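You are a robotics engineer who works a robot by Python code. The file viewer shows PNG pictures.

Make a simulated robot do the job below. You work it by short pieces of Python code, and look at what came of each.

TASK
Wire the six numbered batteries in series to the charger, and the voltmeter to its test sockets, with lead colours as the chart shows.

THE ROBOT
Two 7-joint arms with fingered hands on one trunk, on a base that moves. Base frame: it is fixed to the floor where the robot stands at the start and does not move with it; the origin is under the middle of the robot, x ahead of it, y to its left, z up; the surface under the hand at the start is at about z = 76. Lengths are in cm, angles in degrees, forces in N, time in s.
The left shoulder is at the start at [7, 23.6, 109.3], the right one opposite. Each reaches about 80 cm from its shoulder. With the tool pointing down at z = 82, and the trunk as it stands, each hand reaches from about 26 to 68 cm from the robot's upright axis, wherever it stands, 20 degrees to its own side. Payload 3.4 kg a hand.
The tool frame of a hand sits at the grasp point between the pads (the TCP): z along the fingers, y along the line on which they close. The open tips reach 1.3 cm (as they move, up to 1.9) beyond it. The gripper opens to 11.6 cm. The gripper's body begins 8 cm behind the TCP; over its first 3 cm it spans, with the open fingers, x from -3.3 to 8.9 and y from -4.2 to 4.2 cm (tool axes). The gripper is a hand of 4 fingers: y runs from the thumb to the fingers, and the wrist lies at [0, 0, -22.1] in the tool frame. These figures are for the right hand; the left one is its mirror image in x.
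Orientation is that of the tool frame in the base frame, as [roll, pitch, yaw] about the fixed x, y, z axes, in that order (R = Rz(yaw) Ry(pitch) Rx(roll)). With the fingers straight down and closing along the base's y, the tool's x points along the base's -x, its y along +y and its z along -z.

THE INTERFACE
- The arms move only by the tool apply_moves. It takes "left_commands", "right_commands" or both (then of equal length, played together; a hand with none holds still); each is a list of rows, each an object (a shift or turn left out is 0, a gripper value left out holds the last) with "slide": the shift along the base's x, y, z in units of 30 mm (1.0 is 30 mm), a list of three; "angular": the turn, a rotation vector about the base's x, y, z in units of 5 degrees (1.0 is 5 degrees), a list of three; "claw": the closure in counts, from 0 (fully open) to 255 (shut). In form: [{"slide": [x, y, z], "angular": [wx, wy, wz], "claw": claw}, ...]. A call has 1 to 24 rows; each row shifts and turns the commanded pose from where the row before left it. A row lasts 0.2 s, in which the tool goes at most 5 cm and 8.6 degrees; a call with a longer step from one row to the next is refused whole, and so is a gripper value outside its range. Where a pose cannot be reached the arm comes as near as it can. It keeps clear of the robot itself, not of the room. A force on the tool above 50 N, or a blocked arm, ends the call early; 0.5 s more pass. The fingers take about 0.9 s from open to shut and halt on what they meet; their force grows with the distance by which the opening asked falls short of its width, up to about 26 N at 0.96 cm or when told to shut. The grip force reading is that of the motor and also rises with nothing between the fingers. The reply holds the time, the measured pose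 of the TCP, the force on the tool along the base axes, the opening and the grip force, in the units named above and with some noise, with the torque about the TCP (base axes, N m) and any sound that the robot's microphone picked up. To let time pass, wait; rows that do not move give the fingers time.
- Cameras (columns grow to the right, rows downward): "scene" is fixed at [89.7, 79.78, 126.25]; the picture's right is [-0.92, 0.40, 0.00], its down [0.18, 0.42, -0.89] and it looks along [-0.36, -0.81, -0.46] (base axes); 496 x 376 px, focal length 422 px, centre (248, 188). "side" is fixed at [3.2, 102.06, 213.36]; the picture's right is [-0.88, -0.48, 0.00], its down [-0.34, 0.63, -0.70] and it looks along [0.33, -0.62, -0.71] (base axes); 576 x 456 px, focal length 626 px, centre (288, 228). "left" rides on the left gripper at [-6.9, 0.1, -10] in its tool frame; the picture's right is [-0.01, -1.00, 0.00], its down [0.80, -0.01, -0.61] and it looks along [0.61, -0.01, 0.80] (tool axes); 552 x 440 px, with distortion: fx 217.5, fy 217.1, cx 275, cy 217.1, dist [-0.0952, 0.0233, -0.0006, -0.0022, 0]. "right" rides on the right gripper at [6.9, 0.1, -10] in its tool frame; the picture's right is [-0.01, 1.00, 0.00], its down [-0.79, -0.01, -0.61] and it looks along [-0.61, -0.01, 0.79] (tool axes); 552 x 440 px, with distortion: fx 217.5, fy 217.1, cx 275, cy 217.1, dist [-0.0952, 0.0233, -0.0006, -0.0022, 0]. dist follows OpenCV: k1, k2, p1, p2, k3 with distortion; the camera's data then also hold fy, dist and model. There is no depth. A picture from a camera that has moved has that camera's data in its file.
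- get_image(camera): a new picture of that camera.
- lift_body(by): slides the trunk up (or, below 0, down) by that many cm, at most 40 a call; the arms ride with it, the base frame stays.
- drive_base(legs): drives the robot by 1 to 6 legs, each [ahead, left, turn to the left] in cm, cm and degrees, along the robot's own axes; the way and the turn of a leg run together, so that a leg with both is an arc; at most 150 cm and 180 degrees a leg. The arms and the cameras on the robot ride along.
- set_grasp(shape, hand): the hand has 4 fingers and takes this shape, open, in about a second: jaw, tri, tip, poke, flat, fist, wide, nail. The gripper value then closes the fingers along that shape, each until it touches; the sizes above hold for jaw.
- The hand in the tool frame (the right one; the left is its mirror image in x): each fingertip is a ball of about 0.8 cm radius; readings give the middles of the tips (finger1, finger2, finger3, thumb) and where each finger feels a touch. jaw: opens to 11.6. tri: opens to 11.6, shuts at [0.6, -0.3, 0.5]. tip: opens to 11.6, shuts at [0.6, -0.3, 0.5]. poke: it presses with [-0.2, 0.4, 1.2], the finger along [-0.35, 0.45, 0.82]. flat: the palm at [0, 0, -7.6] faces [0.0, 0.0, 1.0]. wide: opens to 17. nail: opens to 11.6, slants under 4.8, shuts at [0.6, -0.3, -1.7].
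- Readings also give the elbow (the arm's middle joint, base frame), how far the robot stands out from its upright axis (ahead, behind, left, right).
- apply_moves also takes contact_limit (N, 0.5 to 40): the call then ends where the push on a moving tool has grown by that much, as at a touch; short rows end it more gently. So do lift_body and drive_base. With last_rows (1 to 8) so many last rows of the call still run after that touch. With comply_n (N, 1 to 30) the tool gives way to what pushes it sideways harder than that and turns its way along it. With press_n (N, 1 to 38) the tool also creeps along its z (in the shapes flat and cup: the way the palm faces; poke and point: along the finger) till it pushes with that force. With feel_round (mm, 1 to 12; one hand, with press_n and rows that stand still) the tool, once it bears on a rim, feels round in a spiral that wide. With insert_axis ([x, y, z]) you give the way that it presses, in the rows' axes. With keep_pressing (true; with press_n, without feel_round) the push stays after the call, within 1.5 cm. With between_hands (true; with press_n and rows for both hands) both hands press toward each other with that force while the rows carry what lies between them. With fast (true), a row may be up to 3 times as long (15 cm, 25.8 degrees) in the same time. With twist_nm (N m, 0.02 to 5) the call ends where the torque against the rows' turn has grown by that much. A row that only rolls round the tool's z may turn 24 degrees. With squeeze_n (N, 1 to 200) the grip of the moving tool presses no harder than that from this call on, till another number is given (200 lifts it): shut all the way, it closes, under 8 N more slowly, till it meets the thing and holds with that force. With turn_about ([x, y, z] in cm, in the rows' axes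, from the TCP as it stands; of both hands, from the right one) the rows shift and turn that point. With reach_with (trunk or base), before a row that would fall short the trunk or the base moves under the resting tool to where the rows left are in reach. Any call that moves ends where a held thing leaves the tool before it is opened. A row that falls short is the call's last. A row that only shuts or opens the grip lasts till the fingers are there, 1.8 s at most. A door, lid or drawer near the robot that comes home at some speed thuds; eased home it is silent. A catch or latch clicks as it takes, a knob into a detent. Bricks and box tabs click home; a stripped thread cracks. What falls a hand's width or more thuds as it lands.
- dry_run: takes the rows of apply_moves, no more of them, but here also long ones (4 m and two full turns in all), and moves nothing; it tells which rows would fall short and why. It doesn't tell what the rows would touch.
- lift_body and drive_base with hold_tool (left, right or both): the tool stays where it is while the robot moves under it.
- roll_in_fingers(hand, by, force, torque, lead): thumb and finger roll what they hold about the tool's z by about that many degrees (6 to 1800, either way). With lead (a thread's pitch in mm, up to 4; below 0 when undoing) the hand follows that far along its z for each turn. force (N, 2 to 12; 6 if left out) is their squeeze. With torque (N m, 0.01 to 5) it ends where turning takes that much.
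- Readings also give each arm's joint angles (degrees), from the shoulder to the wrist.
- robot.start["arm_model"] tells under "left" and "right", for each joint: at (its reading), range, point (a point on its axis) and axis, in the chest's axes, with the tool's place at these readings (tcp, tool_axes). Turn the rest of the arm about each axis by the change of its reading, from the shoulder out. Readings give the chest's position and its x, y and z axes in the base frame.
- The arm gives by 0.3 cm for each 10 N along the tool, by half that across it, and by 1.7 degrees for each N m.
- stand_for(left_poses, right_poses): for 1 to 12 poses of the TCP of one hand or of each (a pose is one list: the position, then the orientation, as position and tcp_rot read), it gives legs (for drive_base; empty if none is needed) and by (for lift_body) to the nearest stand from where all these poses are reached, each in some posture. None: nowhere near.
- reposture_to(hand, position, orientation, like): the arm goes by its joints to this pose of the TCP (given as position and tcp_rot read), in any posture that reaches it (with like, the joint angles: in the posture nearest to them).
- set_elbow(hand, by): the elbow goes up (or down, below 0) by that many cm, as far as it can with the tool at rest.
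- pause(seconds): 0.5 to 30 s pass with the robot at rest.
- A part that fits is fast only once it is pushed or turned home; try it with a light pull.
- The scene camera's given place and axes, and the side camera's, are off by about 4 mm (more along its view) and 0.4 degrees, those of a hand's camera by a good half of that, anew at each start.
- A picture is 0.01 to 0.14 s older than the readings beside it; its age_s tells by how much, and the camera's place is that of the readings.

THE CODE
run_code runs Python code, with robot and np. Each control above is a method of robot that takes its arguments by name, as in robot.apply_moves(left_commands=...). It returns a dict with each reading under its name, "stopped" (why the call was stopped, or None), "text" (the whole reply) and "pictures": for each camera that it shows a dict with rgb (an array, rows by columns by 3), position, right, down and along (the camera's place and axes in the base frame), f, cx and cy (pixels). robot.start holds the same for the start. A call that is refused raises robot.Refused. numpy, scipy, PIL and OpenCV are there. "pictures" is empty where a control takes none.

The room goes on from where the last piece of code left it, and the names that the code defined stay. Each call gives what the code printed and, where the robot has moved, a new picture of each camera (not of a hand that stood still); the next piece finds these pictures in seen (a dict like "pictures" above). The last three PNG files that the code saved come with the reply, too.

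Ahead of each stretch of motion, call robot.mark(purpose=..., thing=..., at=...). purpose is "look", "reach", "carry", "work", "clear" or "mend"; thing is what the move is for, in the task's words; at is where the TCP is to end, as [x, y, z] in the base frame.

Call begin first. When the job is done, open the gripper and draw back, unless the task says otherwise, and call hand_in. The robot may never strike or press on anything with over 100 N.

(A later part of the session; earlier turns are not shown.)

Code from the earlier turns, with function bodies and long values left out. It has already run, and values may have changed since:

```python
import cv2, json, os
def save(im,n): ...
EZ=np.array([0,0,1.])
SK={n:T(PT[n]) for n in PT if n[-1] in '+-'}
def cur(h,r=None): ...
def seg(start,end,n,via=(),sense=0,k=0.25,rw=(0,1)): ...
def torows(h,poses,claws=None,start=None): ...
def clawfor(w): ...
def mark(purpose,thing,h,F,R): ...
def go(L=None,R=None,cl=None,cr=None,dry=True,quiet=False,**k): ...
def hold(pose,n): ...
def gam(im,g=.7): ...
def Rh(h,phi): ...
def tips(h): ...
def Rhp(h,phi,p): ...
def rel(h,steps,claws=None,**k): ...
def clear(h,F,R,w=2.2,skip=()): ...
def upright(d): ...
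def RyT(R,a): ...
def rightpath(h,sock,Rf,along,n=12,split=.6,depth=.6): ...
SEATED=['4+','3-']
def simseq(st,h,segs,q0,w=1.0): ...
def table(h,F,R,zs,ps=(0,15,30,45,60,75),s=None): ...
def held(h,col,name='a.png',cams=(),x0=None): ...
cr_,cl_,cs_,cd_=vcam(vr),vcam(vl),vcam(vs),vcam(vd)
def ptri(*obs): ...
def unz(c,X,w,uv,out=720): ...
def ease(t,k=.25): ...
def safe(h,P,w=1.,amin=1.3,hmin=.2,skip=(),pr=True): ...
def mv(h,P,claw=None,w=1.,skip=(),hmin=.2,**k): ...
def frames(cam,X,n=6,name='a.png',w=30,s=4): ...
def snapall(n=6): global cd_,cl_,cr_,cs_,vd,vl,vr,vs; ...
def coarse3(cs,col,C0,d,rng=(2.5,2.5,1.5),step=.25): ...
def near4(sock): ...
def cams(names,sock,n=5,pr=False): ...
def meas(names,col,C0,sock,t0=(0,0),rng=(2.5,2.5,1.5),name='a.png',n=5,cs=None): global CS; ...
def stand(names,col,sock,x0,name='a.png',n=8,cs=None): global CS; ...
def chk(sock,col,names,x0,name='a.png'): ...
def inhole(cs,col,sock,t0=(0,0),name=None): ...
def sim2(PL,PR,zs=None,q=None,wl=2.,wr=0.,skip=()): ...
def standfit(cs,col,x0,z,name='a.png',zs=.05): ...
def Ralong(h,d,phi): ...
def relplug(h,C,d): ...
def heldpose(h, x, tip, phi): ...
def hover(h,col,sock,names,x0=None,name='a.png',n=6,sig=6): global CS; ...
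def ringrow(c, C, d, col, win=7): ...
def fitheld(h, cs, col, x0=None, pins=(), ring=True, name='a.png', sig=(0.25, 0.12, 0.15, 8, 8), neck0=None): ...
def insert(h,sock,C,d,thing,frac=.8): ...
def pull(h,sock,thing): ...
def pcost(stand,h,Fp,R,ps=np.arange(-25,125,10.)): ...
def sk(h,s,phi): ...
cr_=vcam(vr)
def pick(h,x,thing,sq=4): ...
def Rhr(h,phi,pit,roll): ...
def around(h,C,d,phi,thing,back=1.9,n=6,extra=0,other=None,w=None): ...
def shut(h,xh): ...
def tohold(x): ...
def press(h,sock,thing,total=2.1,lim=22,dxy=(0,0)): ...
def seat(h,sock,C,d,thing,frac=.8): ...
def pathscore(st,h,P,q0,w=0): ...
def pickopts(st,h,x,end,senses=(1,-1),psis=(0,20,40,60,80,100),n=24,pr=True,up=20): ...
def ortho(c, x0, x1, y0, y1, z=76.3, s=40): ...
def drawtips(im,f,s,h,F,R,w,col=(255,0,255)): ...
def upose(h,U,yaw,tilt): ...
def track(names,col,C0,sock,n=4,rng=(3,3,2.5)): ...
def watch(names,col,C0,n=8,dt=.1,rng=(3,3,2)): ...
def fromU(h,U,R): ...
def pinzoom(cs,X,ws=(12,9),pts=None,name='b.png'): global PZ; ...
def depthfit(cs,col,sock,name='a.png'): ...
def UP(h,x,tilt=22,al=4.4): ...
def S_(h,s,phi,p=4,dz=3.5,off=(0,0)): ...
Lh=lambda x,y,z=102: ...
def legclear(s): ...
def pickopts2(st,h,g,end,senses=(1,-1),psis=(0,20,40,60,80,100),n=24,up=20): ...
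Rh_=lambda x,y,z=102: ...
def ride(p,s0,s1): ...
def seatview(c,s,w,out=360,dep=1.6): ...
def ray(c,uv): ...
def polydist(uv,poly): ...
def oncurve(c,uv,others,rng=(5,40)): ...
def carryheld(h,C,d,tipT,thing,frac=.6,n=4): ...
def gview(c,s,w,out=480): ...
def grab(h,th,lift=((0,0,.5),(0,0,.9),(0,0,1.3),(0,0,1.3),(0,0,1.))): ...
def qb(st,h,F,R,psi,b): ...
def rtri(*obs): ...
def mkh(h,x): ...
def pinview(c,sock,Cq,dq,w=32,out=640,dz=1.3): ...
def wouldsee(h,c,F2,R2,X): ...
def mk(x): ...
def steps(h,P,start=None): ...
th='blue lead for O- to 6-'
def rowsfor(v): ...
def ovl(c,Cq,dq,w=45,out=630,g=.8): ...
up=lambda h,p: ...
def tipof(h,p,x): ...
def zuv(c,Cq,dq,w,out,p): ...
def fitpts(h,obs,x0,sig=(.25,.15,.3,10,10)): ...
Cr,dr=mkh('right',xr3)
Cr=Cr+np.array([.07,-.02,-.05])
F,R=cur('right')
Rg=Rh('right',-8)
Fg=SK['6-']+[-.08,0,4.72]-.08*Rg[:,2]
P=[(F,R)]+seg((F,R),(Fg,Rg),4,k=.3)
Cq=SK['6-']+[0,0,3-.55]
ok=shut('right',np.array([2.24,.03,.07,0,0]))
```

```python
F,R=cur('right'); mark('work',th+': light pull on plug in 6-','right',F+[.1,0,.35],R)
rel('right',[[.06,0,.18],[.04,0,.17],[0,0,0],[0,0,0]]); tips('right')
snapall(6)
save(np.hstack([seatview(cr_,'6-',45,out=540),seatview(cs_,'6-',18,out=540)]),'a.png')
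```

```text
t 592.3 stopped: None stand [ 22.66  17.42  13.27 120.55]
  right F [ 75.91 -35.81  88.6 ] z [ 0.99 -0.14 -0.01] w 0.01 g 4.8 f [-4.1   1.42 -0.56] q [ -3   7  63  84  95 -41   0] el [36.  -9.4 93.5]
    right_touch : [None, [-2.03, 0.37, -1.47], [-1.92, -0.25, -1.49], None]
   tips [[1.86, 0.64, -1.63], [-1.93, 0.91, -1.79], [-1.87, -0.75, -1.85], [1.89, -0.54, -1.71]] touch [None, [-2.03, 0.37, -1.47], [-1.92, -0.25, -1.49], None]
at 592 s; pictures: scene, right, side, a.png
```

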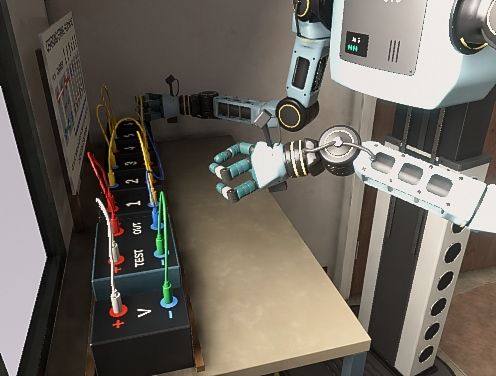

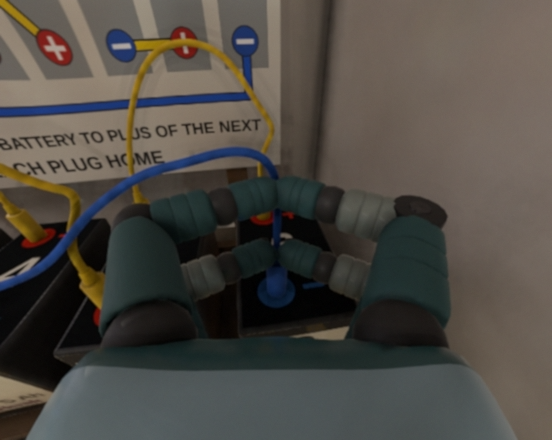

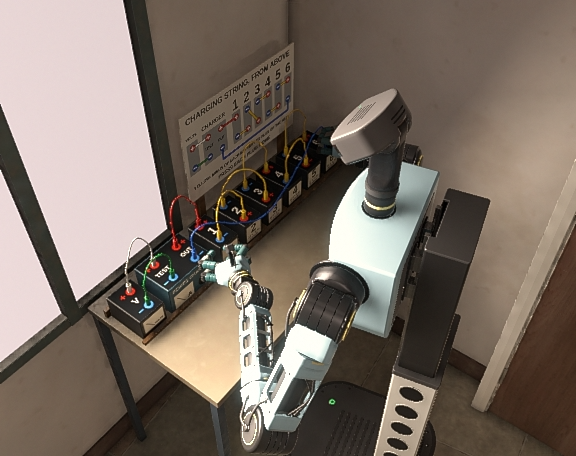

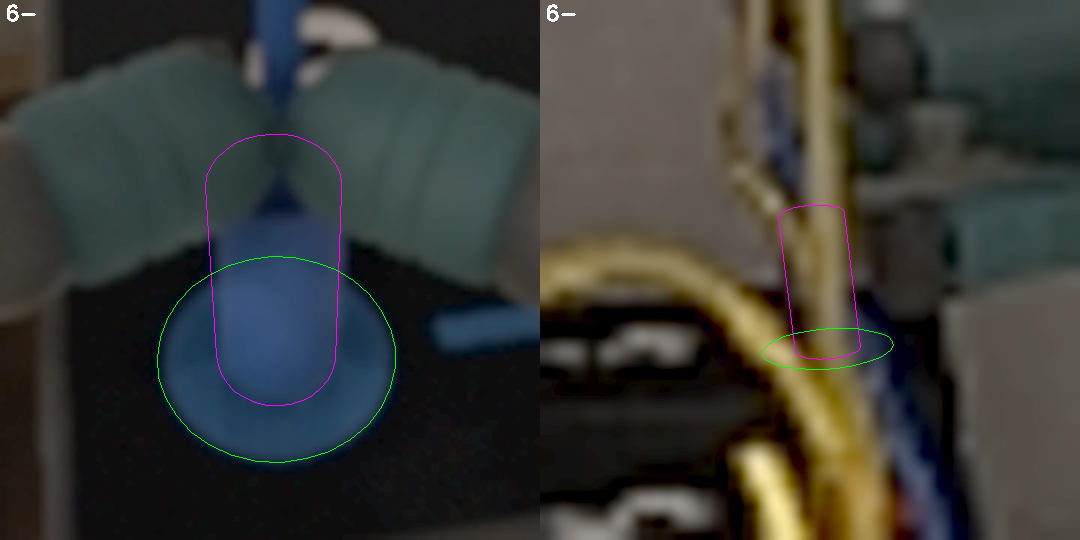

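```python
F,R=cur('right'); mark('work',th+': light pull on plug in 6-','right',F+[.1,0,.45],R)
rel('right',[[.06,0,.23],[.04,0,.22],[0,0,0],[0,0,0]]); tips('right')
snapall(6)
save(np.hstack([seatview(cr_,'6-',45,out=540),seatview(cs_,'6-',18,out=540)]),'a.png')
```

```text
t 593.7 stopped: None stand [ 22.66  17.42  13.27 120.55]
  right F [ 76.14 -35.83  89.11] z [ 0.99 -0.14 -0.01] w 0.01 g 11.7 f [-3.24  0.72 -0.13] q [ -3   7  62  85  95 -41   1] el [36.1 -9.6 93.8]
    right_touch : [None, [-2.29, 0.27, -1.7], [-2.27, -0.21, -1.66], None]
   tips [[1.86, 0.64, -1.63], [-1.93, 0.72, -1.9], [-1.86, -0.58, -1.93], [1.82, -0.44, -1.7]] touch [None, [-2.29, 0.27, -1.7], [-2.27, -0.21, -1.66], None]
at 594 s; pictures: scene, right, side, a.png
```

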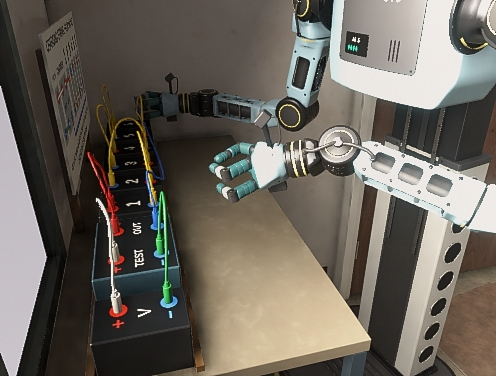

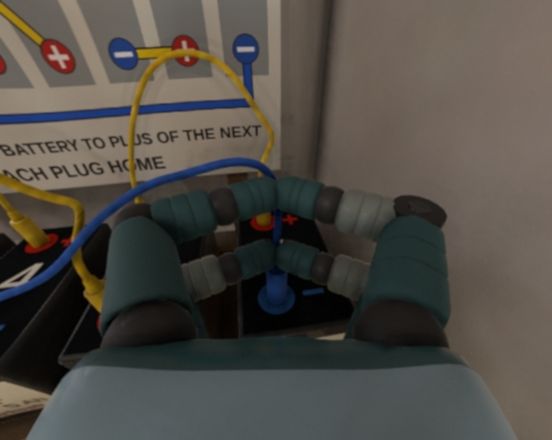

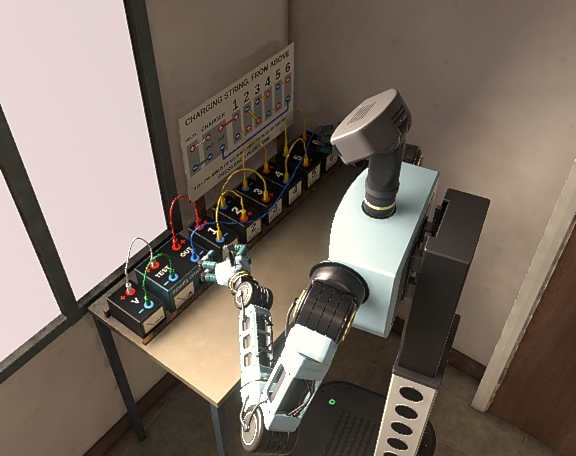

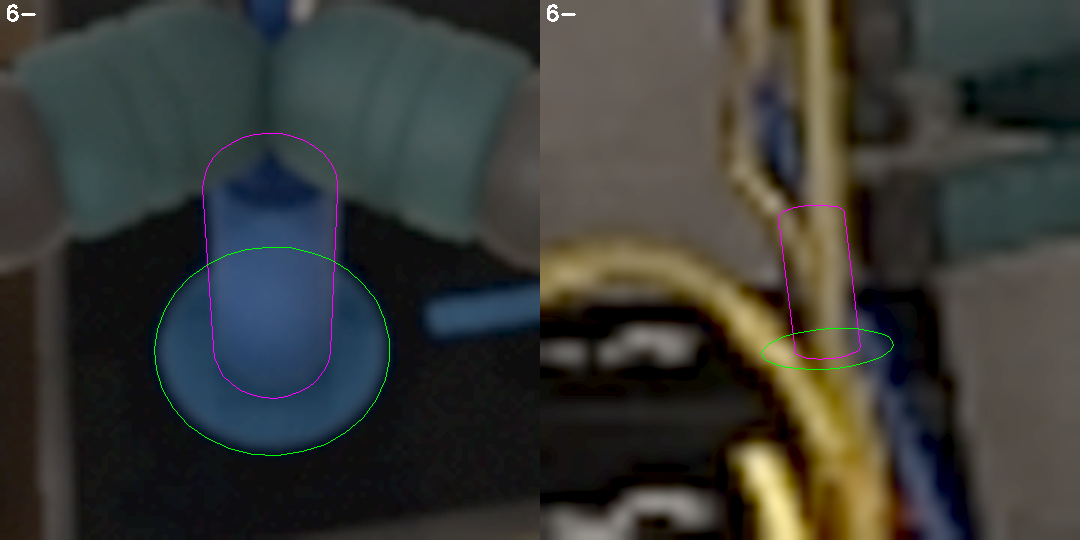

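```python
F,R=cur('right'); mark('work',th+': light pull on plug in 6-','right',F+[0,0,.4],R)
rel('right',[[-.04,0,.2],[-.03,0,.2],[0,0,0],[0,0,0]]); tips('right')
snapall(6)
save(np.hstack([seatview(cr_,'6-',45,out=540),seatview(cs_,'6-',18,out=540)]),'a.png')
```

```text
t 595.2 stopped: None stand [ 22.78  17.36  13.28 120.58]
  right F [ 76.28 -35.93  89.46] z [ 0.99 -0.14 -0.  ] w 0.01 g 24.4 f [-1.82  0.03 -3.74] q [ -3   7  62  86  95 -41   2] el [36.1 -9.6 93.8]
    right_touch : [None, [-2.41, 0.35, -1.76], [-2.38, -0.2, -1.76], None]
   tips [[1.95, 0.63, -1.67], [-1.93, 0.72, -1.9], [-1.86, -0.58, -1.93], [1.87, -0.36, -1.76]] touch [None, [-2.41, 0.35, -1.76], [-2.38, -0.2, -1.76], None]
at 595 s; pictures: scene, right, side, a.png
```

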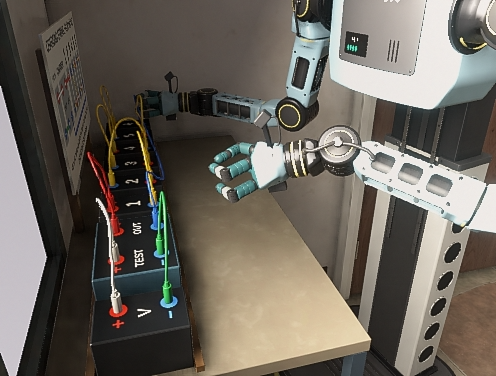

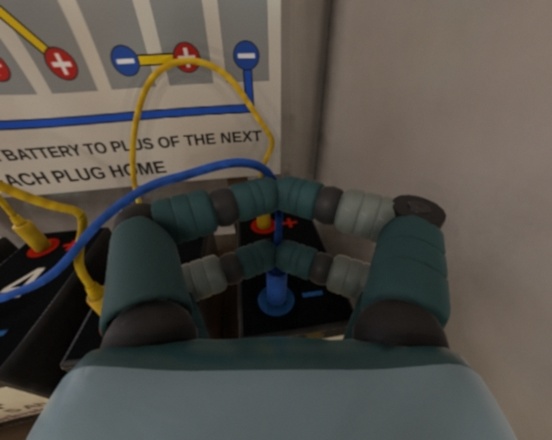

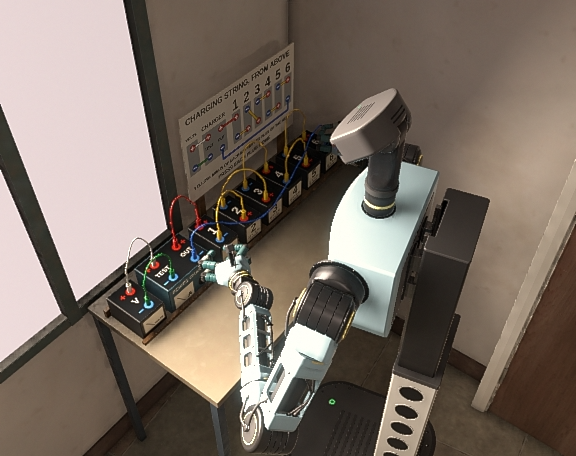

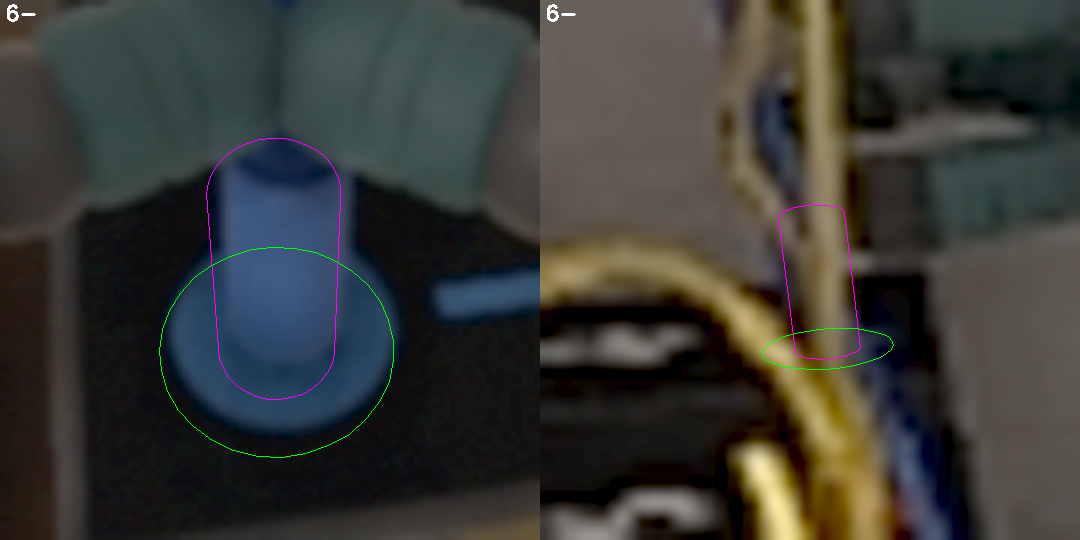

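```python
F,R=cur('right'); mark('mend','battery 6: set its front back down','right',F+[-.05,0,-.45],R)
rel('right',[[-.03,0,-.15],[-.03,0,-.15],[-.02,0,-.15],[0,0,0],[0,0,0]]); tips('right')
snapall(6)
save(np.hstack([seatview(cr_,'6-',45,out=540),seatview(cs_,'6-',18,out=540)]),'a.png')
```

```text
t 596.3 stopped: None stand [ 22.83  17.4   13.28 120.52]
  right F [ 76.16 -35.88  89.31] z [ 0.99 -0.15 -0.  ] w 0.01 g 25.8 f [-2.26  0.48 -0.53] q [ -3   7  62  86  95 -41   1] el [36.3 -9.5 93.8]
    right_touch : [None, [-2.37, 0.31, -1.7], [-2.39, -0.27, -1.72], None]
   tips [[1.95, 0.63, -1.67], [-1.92, 0.63, -1.91], [-1.86, -0.58, -1.93], [1.87, -0.36, -1.76]] touch [None, [-2.37, 0.31, -1.7], [-2.39, -0.27, -1.72], None]
at 596 s; pictures: scene, right, side, a.png
```

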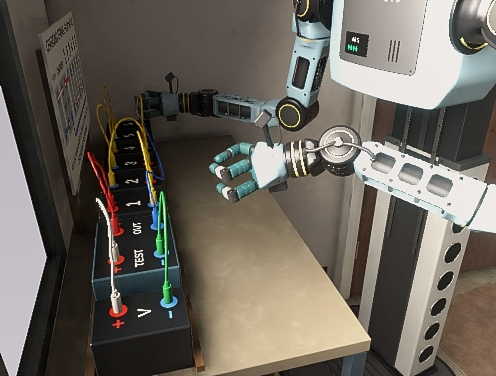

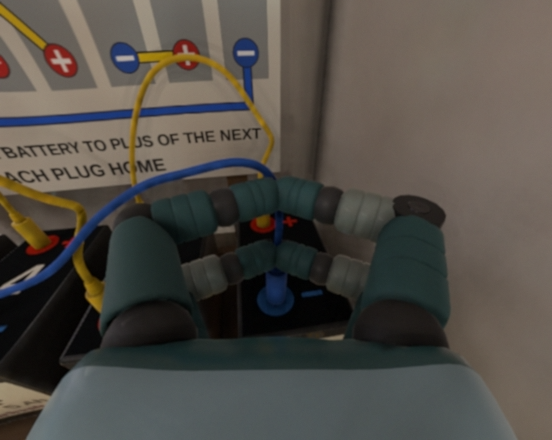

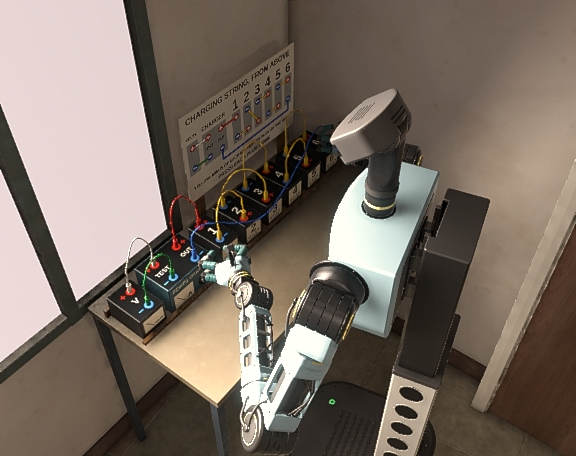

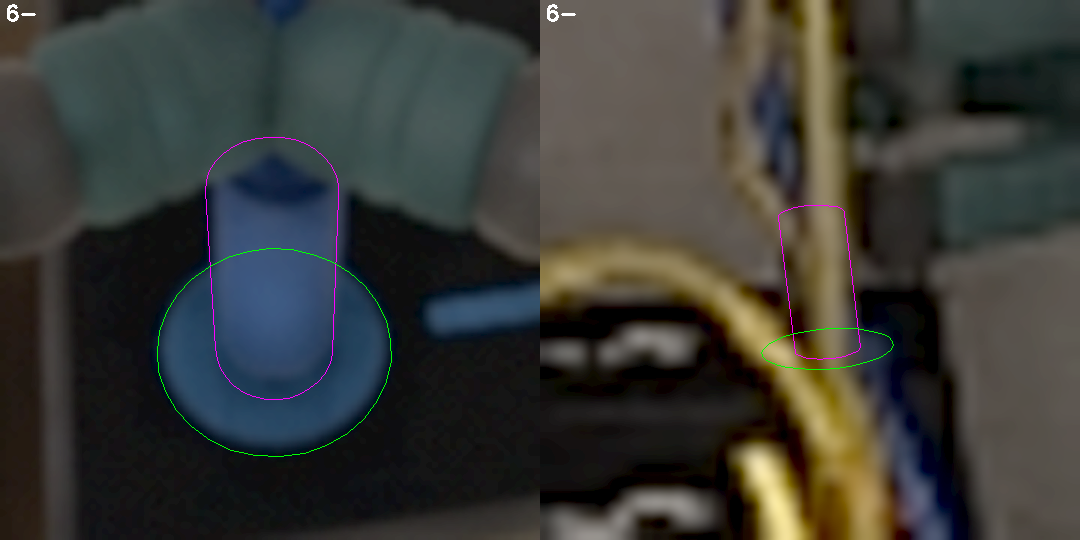

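```python
FL,RL=cur('left'); FR,RR=cur('right')
for eR,eL in (((np.array([60,-28,93.]),Rhp('right',8,30)),(np.array([60,31,94.]),Rhp('left',-15,32))),):
    PR=hold((FR,RR),2)+seg((FR,RR),eR,14,via=[FR-8*RR[:,2]+[0,0,.3]],k=.3,rw=(.35,1))
    PL=hold((FL,RL),6)+seg((FL,RL),eL,10,k=.4)
    print(steps('right',PR),steps('left',PL)); sim2(PL,PR,wl=2.2,wr=2.2,skip=('6-',))
    print(clear('right',*eR,11.6),clear('left',*eL,11.6),clear('right',*PR[11],7))
    print(robot.dry_run(left_commands=torows('left',PL),right_commands=torows('right',PR))['text'])
    print(wouldsee('right',cr_,*eR,[SK[k]+[0,0,1] for k in ('6-','6+','5+','5-','4-','4+','3+','3-')]).tolist())
    print(wouldsee('left',cl_,*eL,[SK[k]+[0,0,1] for k in ('V-','V+','T-','T+','O-','O+','1-','1+','2+','2-')]).tolist())
```

```text
(np.float64(1.98), np.float64(5.34)) (np.float64(0.94), np.float64(3.29))
   left [  9  38 -50 139  -3 -64 130] psi 51 m 5 j 4 arm {} hand {}
   right [-38   3  67 125  80 -62  42] psi 13 m 19 j 7 arm {} hand {'wall': 2.9, '5+': 3.0}
   between 32.3 (row 0)
{} {} {}
every row is in reach
left fingertips at the last pose, as now bent (base frame): [[66.6, 22.9, 97.0], [64.6, 23.7, 93.8], [63.2, 20.1, 93.8], [65.1, 19.4, 97.0]]
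right fingertips at the last pose, as now bent (base frame): [[57.3, -37.0, 96.3], [55.2, -37.0, 93.1], [55.2, -35.8, 93.1], [57.2, -36.0, 96.4]]
[[363.0, 137.0], [360.0, 90.0], [274.0, 127.0], [282.0, 82.0], [188.0, 120.0], [207.0, 77.0], [112.0, 115.0], [138.0, 74.0]]
[[138.0, 159.0], [137.0, 117.0], [211.0, 130.0], [203.0, 88.0], [283.0, 115.0], [268.0, 77.0], [360.0, 108.0], [337.0, 68.0], [429.0, 97.0], [401.0, 60.0]]
at 596 s; pictures: scene, side
```

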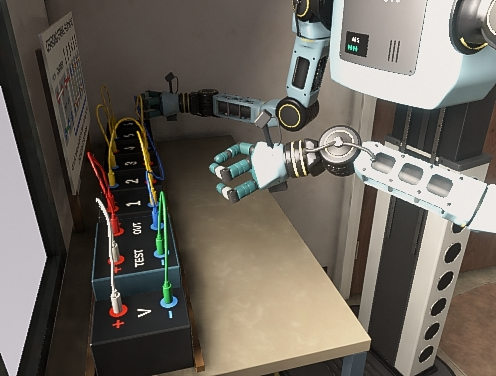

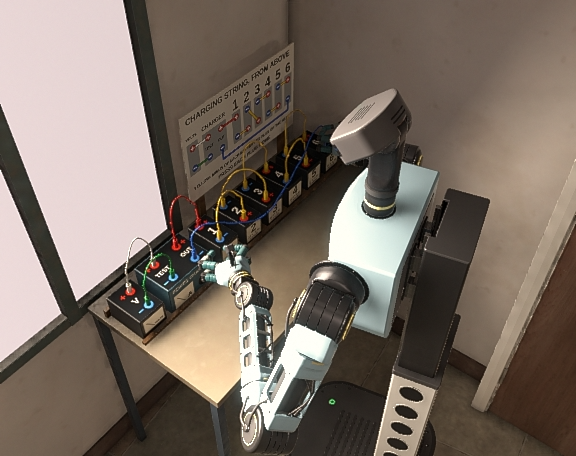

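```python
eL=(np.array([60.5,29,90.5]),Rhp('left',-18,27))
PL=hold((FL,RL),6)+seg((FL,RL),eL,10,k=.4)
sim2(PL,PR,wl=2.2,wr=2.2,skip=('6-',)); assert sim2.worst>1
mark('clear',th,'right',*eR)
w2=clawfor(2.2)
go(L=PL,R=PR,cl=[w2]*9+list(np.linspace(w2,0,5))+[0,0],cr=[w2]*10+list(np.linspace(w2,0,5))+[0])
snapall(8)
up2=lambda c,f=1.8:cv2.resize(gam(c['rgb'],.75),None,fx=f,fy=f,interpolation=cv2.INTER_CUBIC)
save(np.vstack([up2(cl_,2.6)[:620],up2(cr_,2.6)[:620]]),'a.png')
save(cv2.resize(gam(cd_['rgb'][30:350,90:360],.8),None,fx=3.6,fy=3.6,interpolation=cv2.INTER_CUBIC),'b.png')
```

```text
left [  6  38 -55 132 -13 -51 135] psi 51 m 11 j 2 arm {} hand {}
   right [-38   3  67 125  80 -62  42] psi 13 m 19 j 7 arm {} hand {'wall': 2.9, '5+': 3.0}
   between 32.3 (row 0)
t 601.4 stopped: None stand [ 22.66  17.52  13.28 120.58]
  left F [60.76 29.03 90.46] z [ 0.85 -0.28 -0.46] w 11.59 g 0.1 f [ 0.48 -0.54 -0.1 ] q [  5  37 -54 132 -13 -50 133] el [24.2 56.9 97.7]
  right F [ 59.98 -28.17  93.1 ] z [ 0.86  0.13 -0.5 ] w 11.63 g 0.0 f [ 1.08 -0.45 -0.4 ] q [-39   4  67 124  81 -62  42] el [ 20.2 -11.8  98.6]
at 601 s; pictures: scene, right, left, side, a.png, b.png
```

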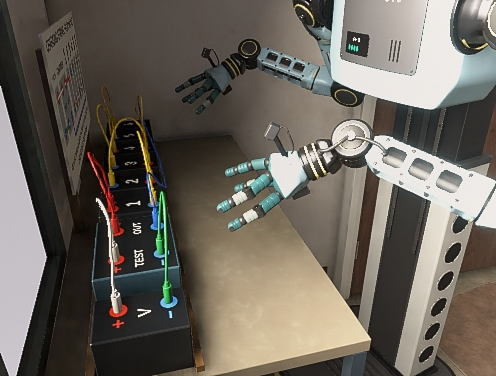

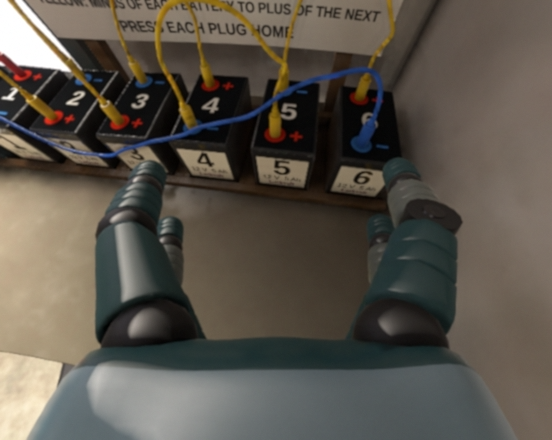

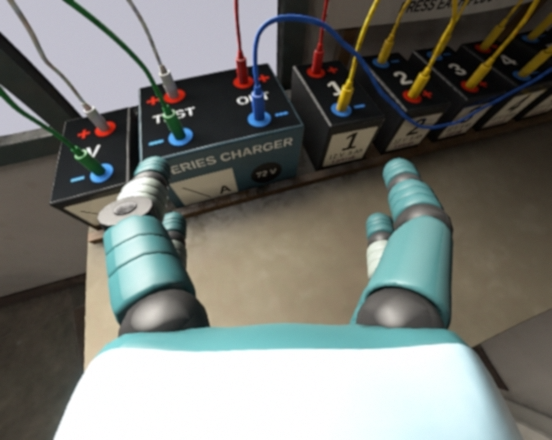

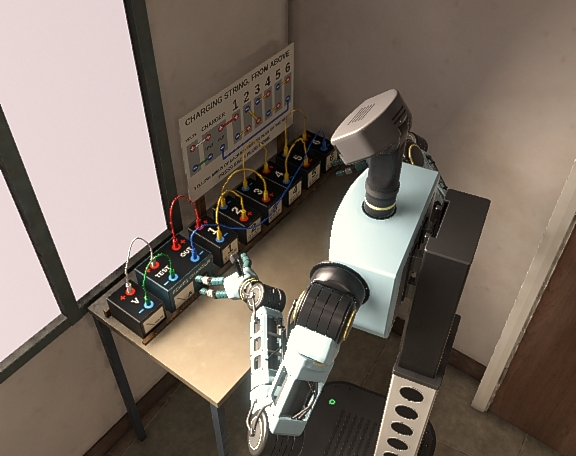

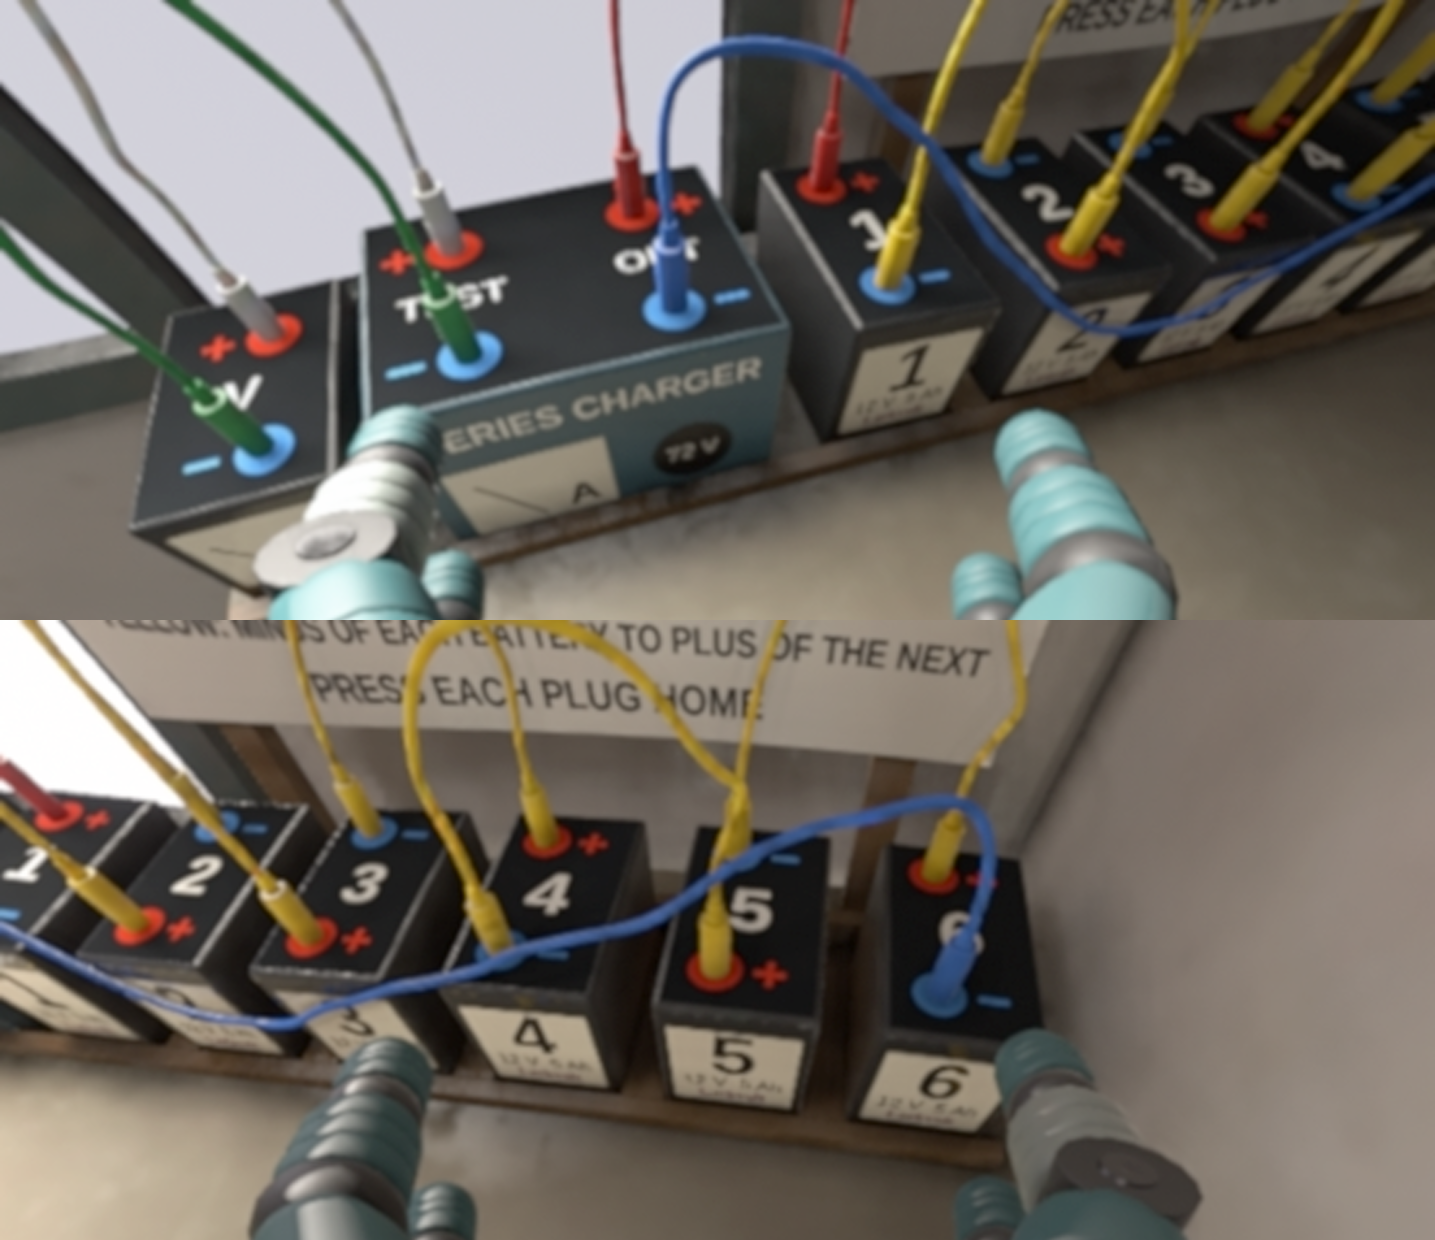

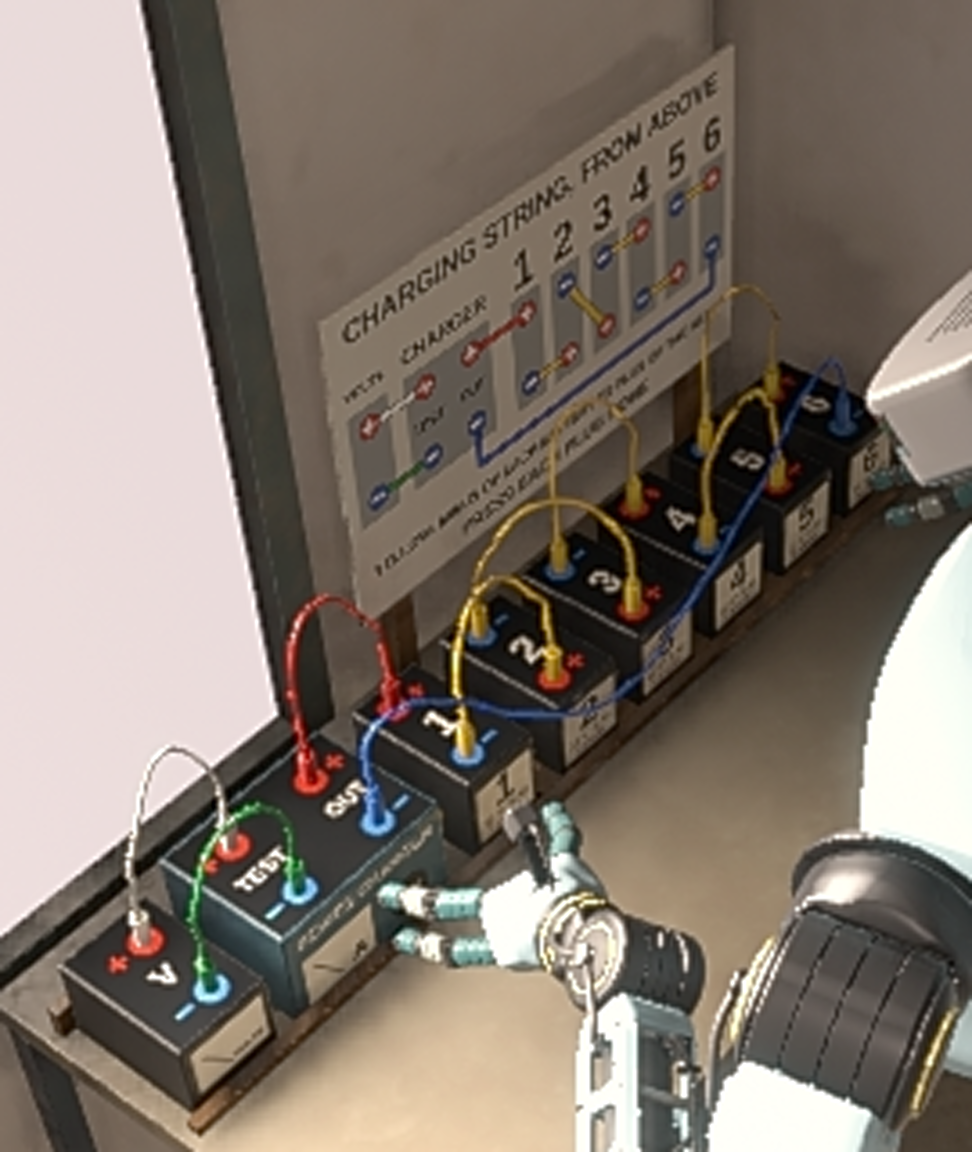

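```python
snapall(10)
best={'V+':cs_,'V-':cs_,'T+':cl_,'T-':cl_,'O+':cl_,'O-':cl_,'1+':cl_,'1-':cl_,'2-':cl_,'2+':cl_,'3-':cr_,'3+':cr_,'4+':cr_,'4-':cr_,'5-':cd_,'5+':cr_,'6+':cr_,'6-':cr_}
ims=[seatview(c,k,(25 if c is cs_ else 15 if c is cd_ else 25),out=300) for k,c in best.items()]
save(np.vstack([np.hstack(ims[i:i+6]) for i in (0,6,12)]),'a.png'); print(sorted(set(SEATED)),len(set(SEATED)))
```

```text
['1+', '1-', '2+', '2-', '3+', '3-', '4+', '4-', '5+', '5-', '6+', '6-', 'O+', 'O-', 'T+', 'T-', 'V+', 'V-'] 18
at 601 s; pictures: a.png
```

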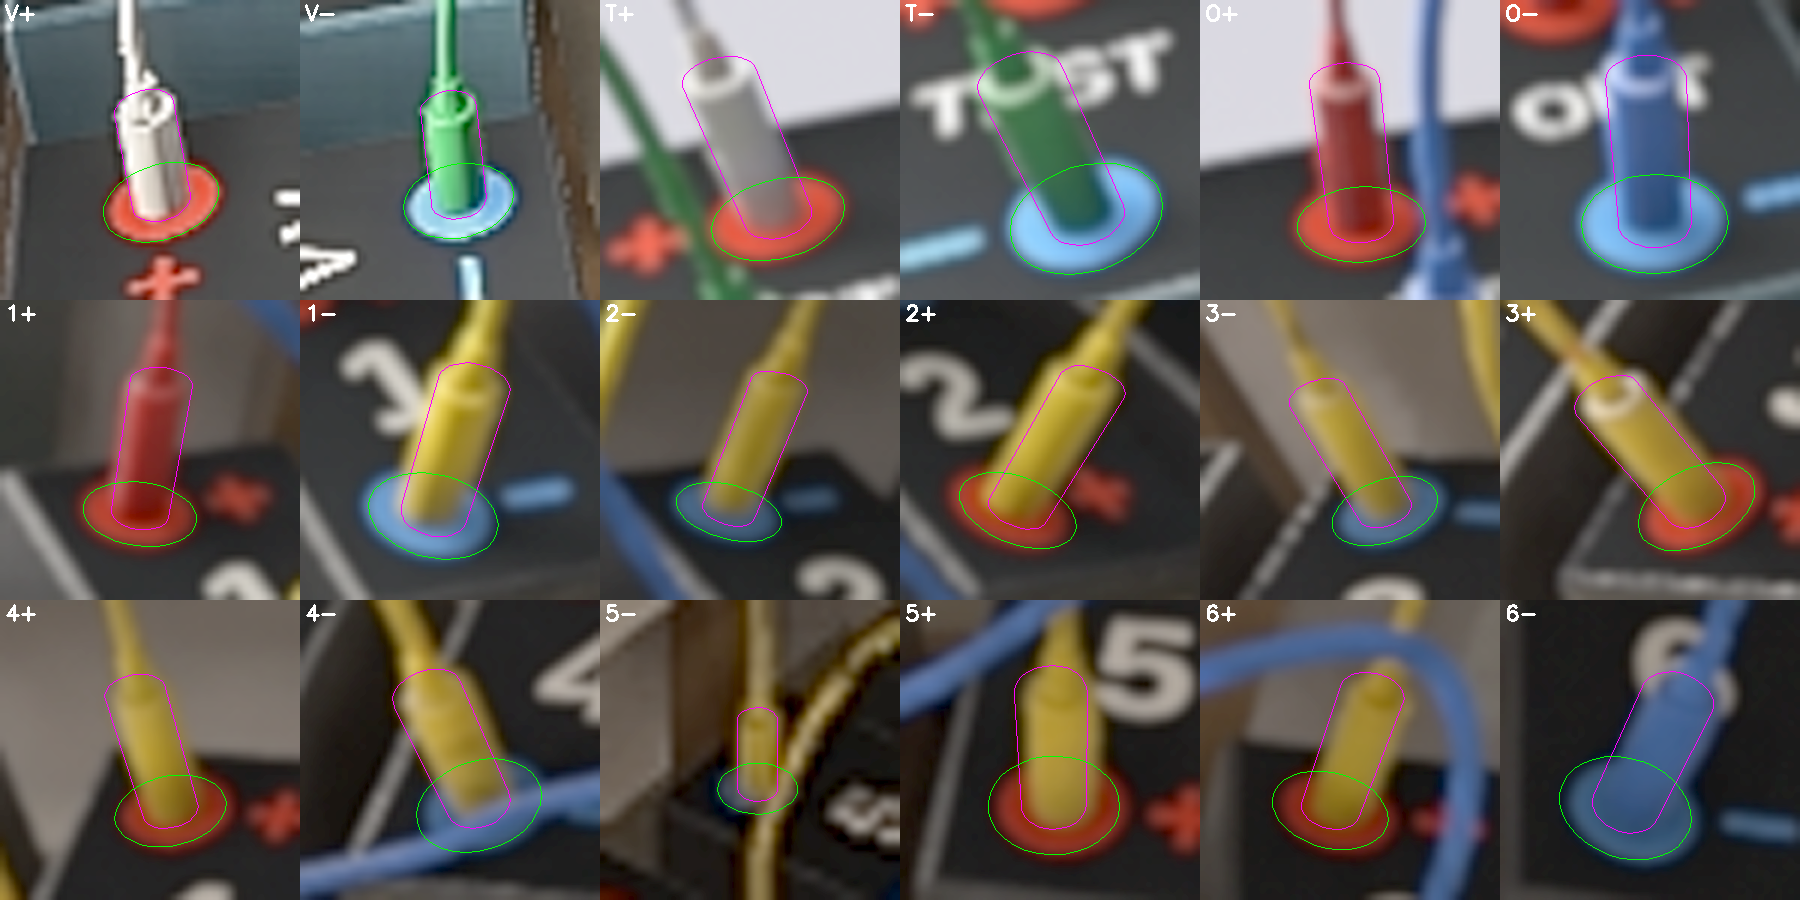

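Request:
hand_in()

```text
Handed in.
```

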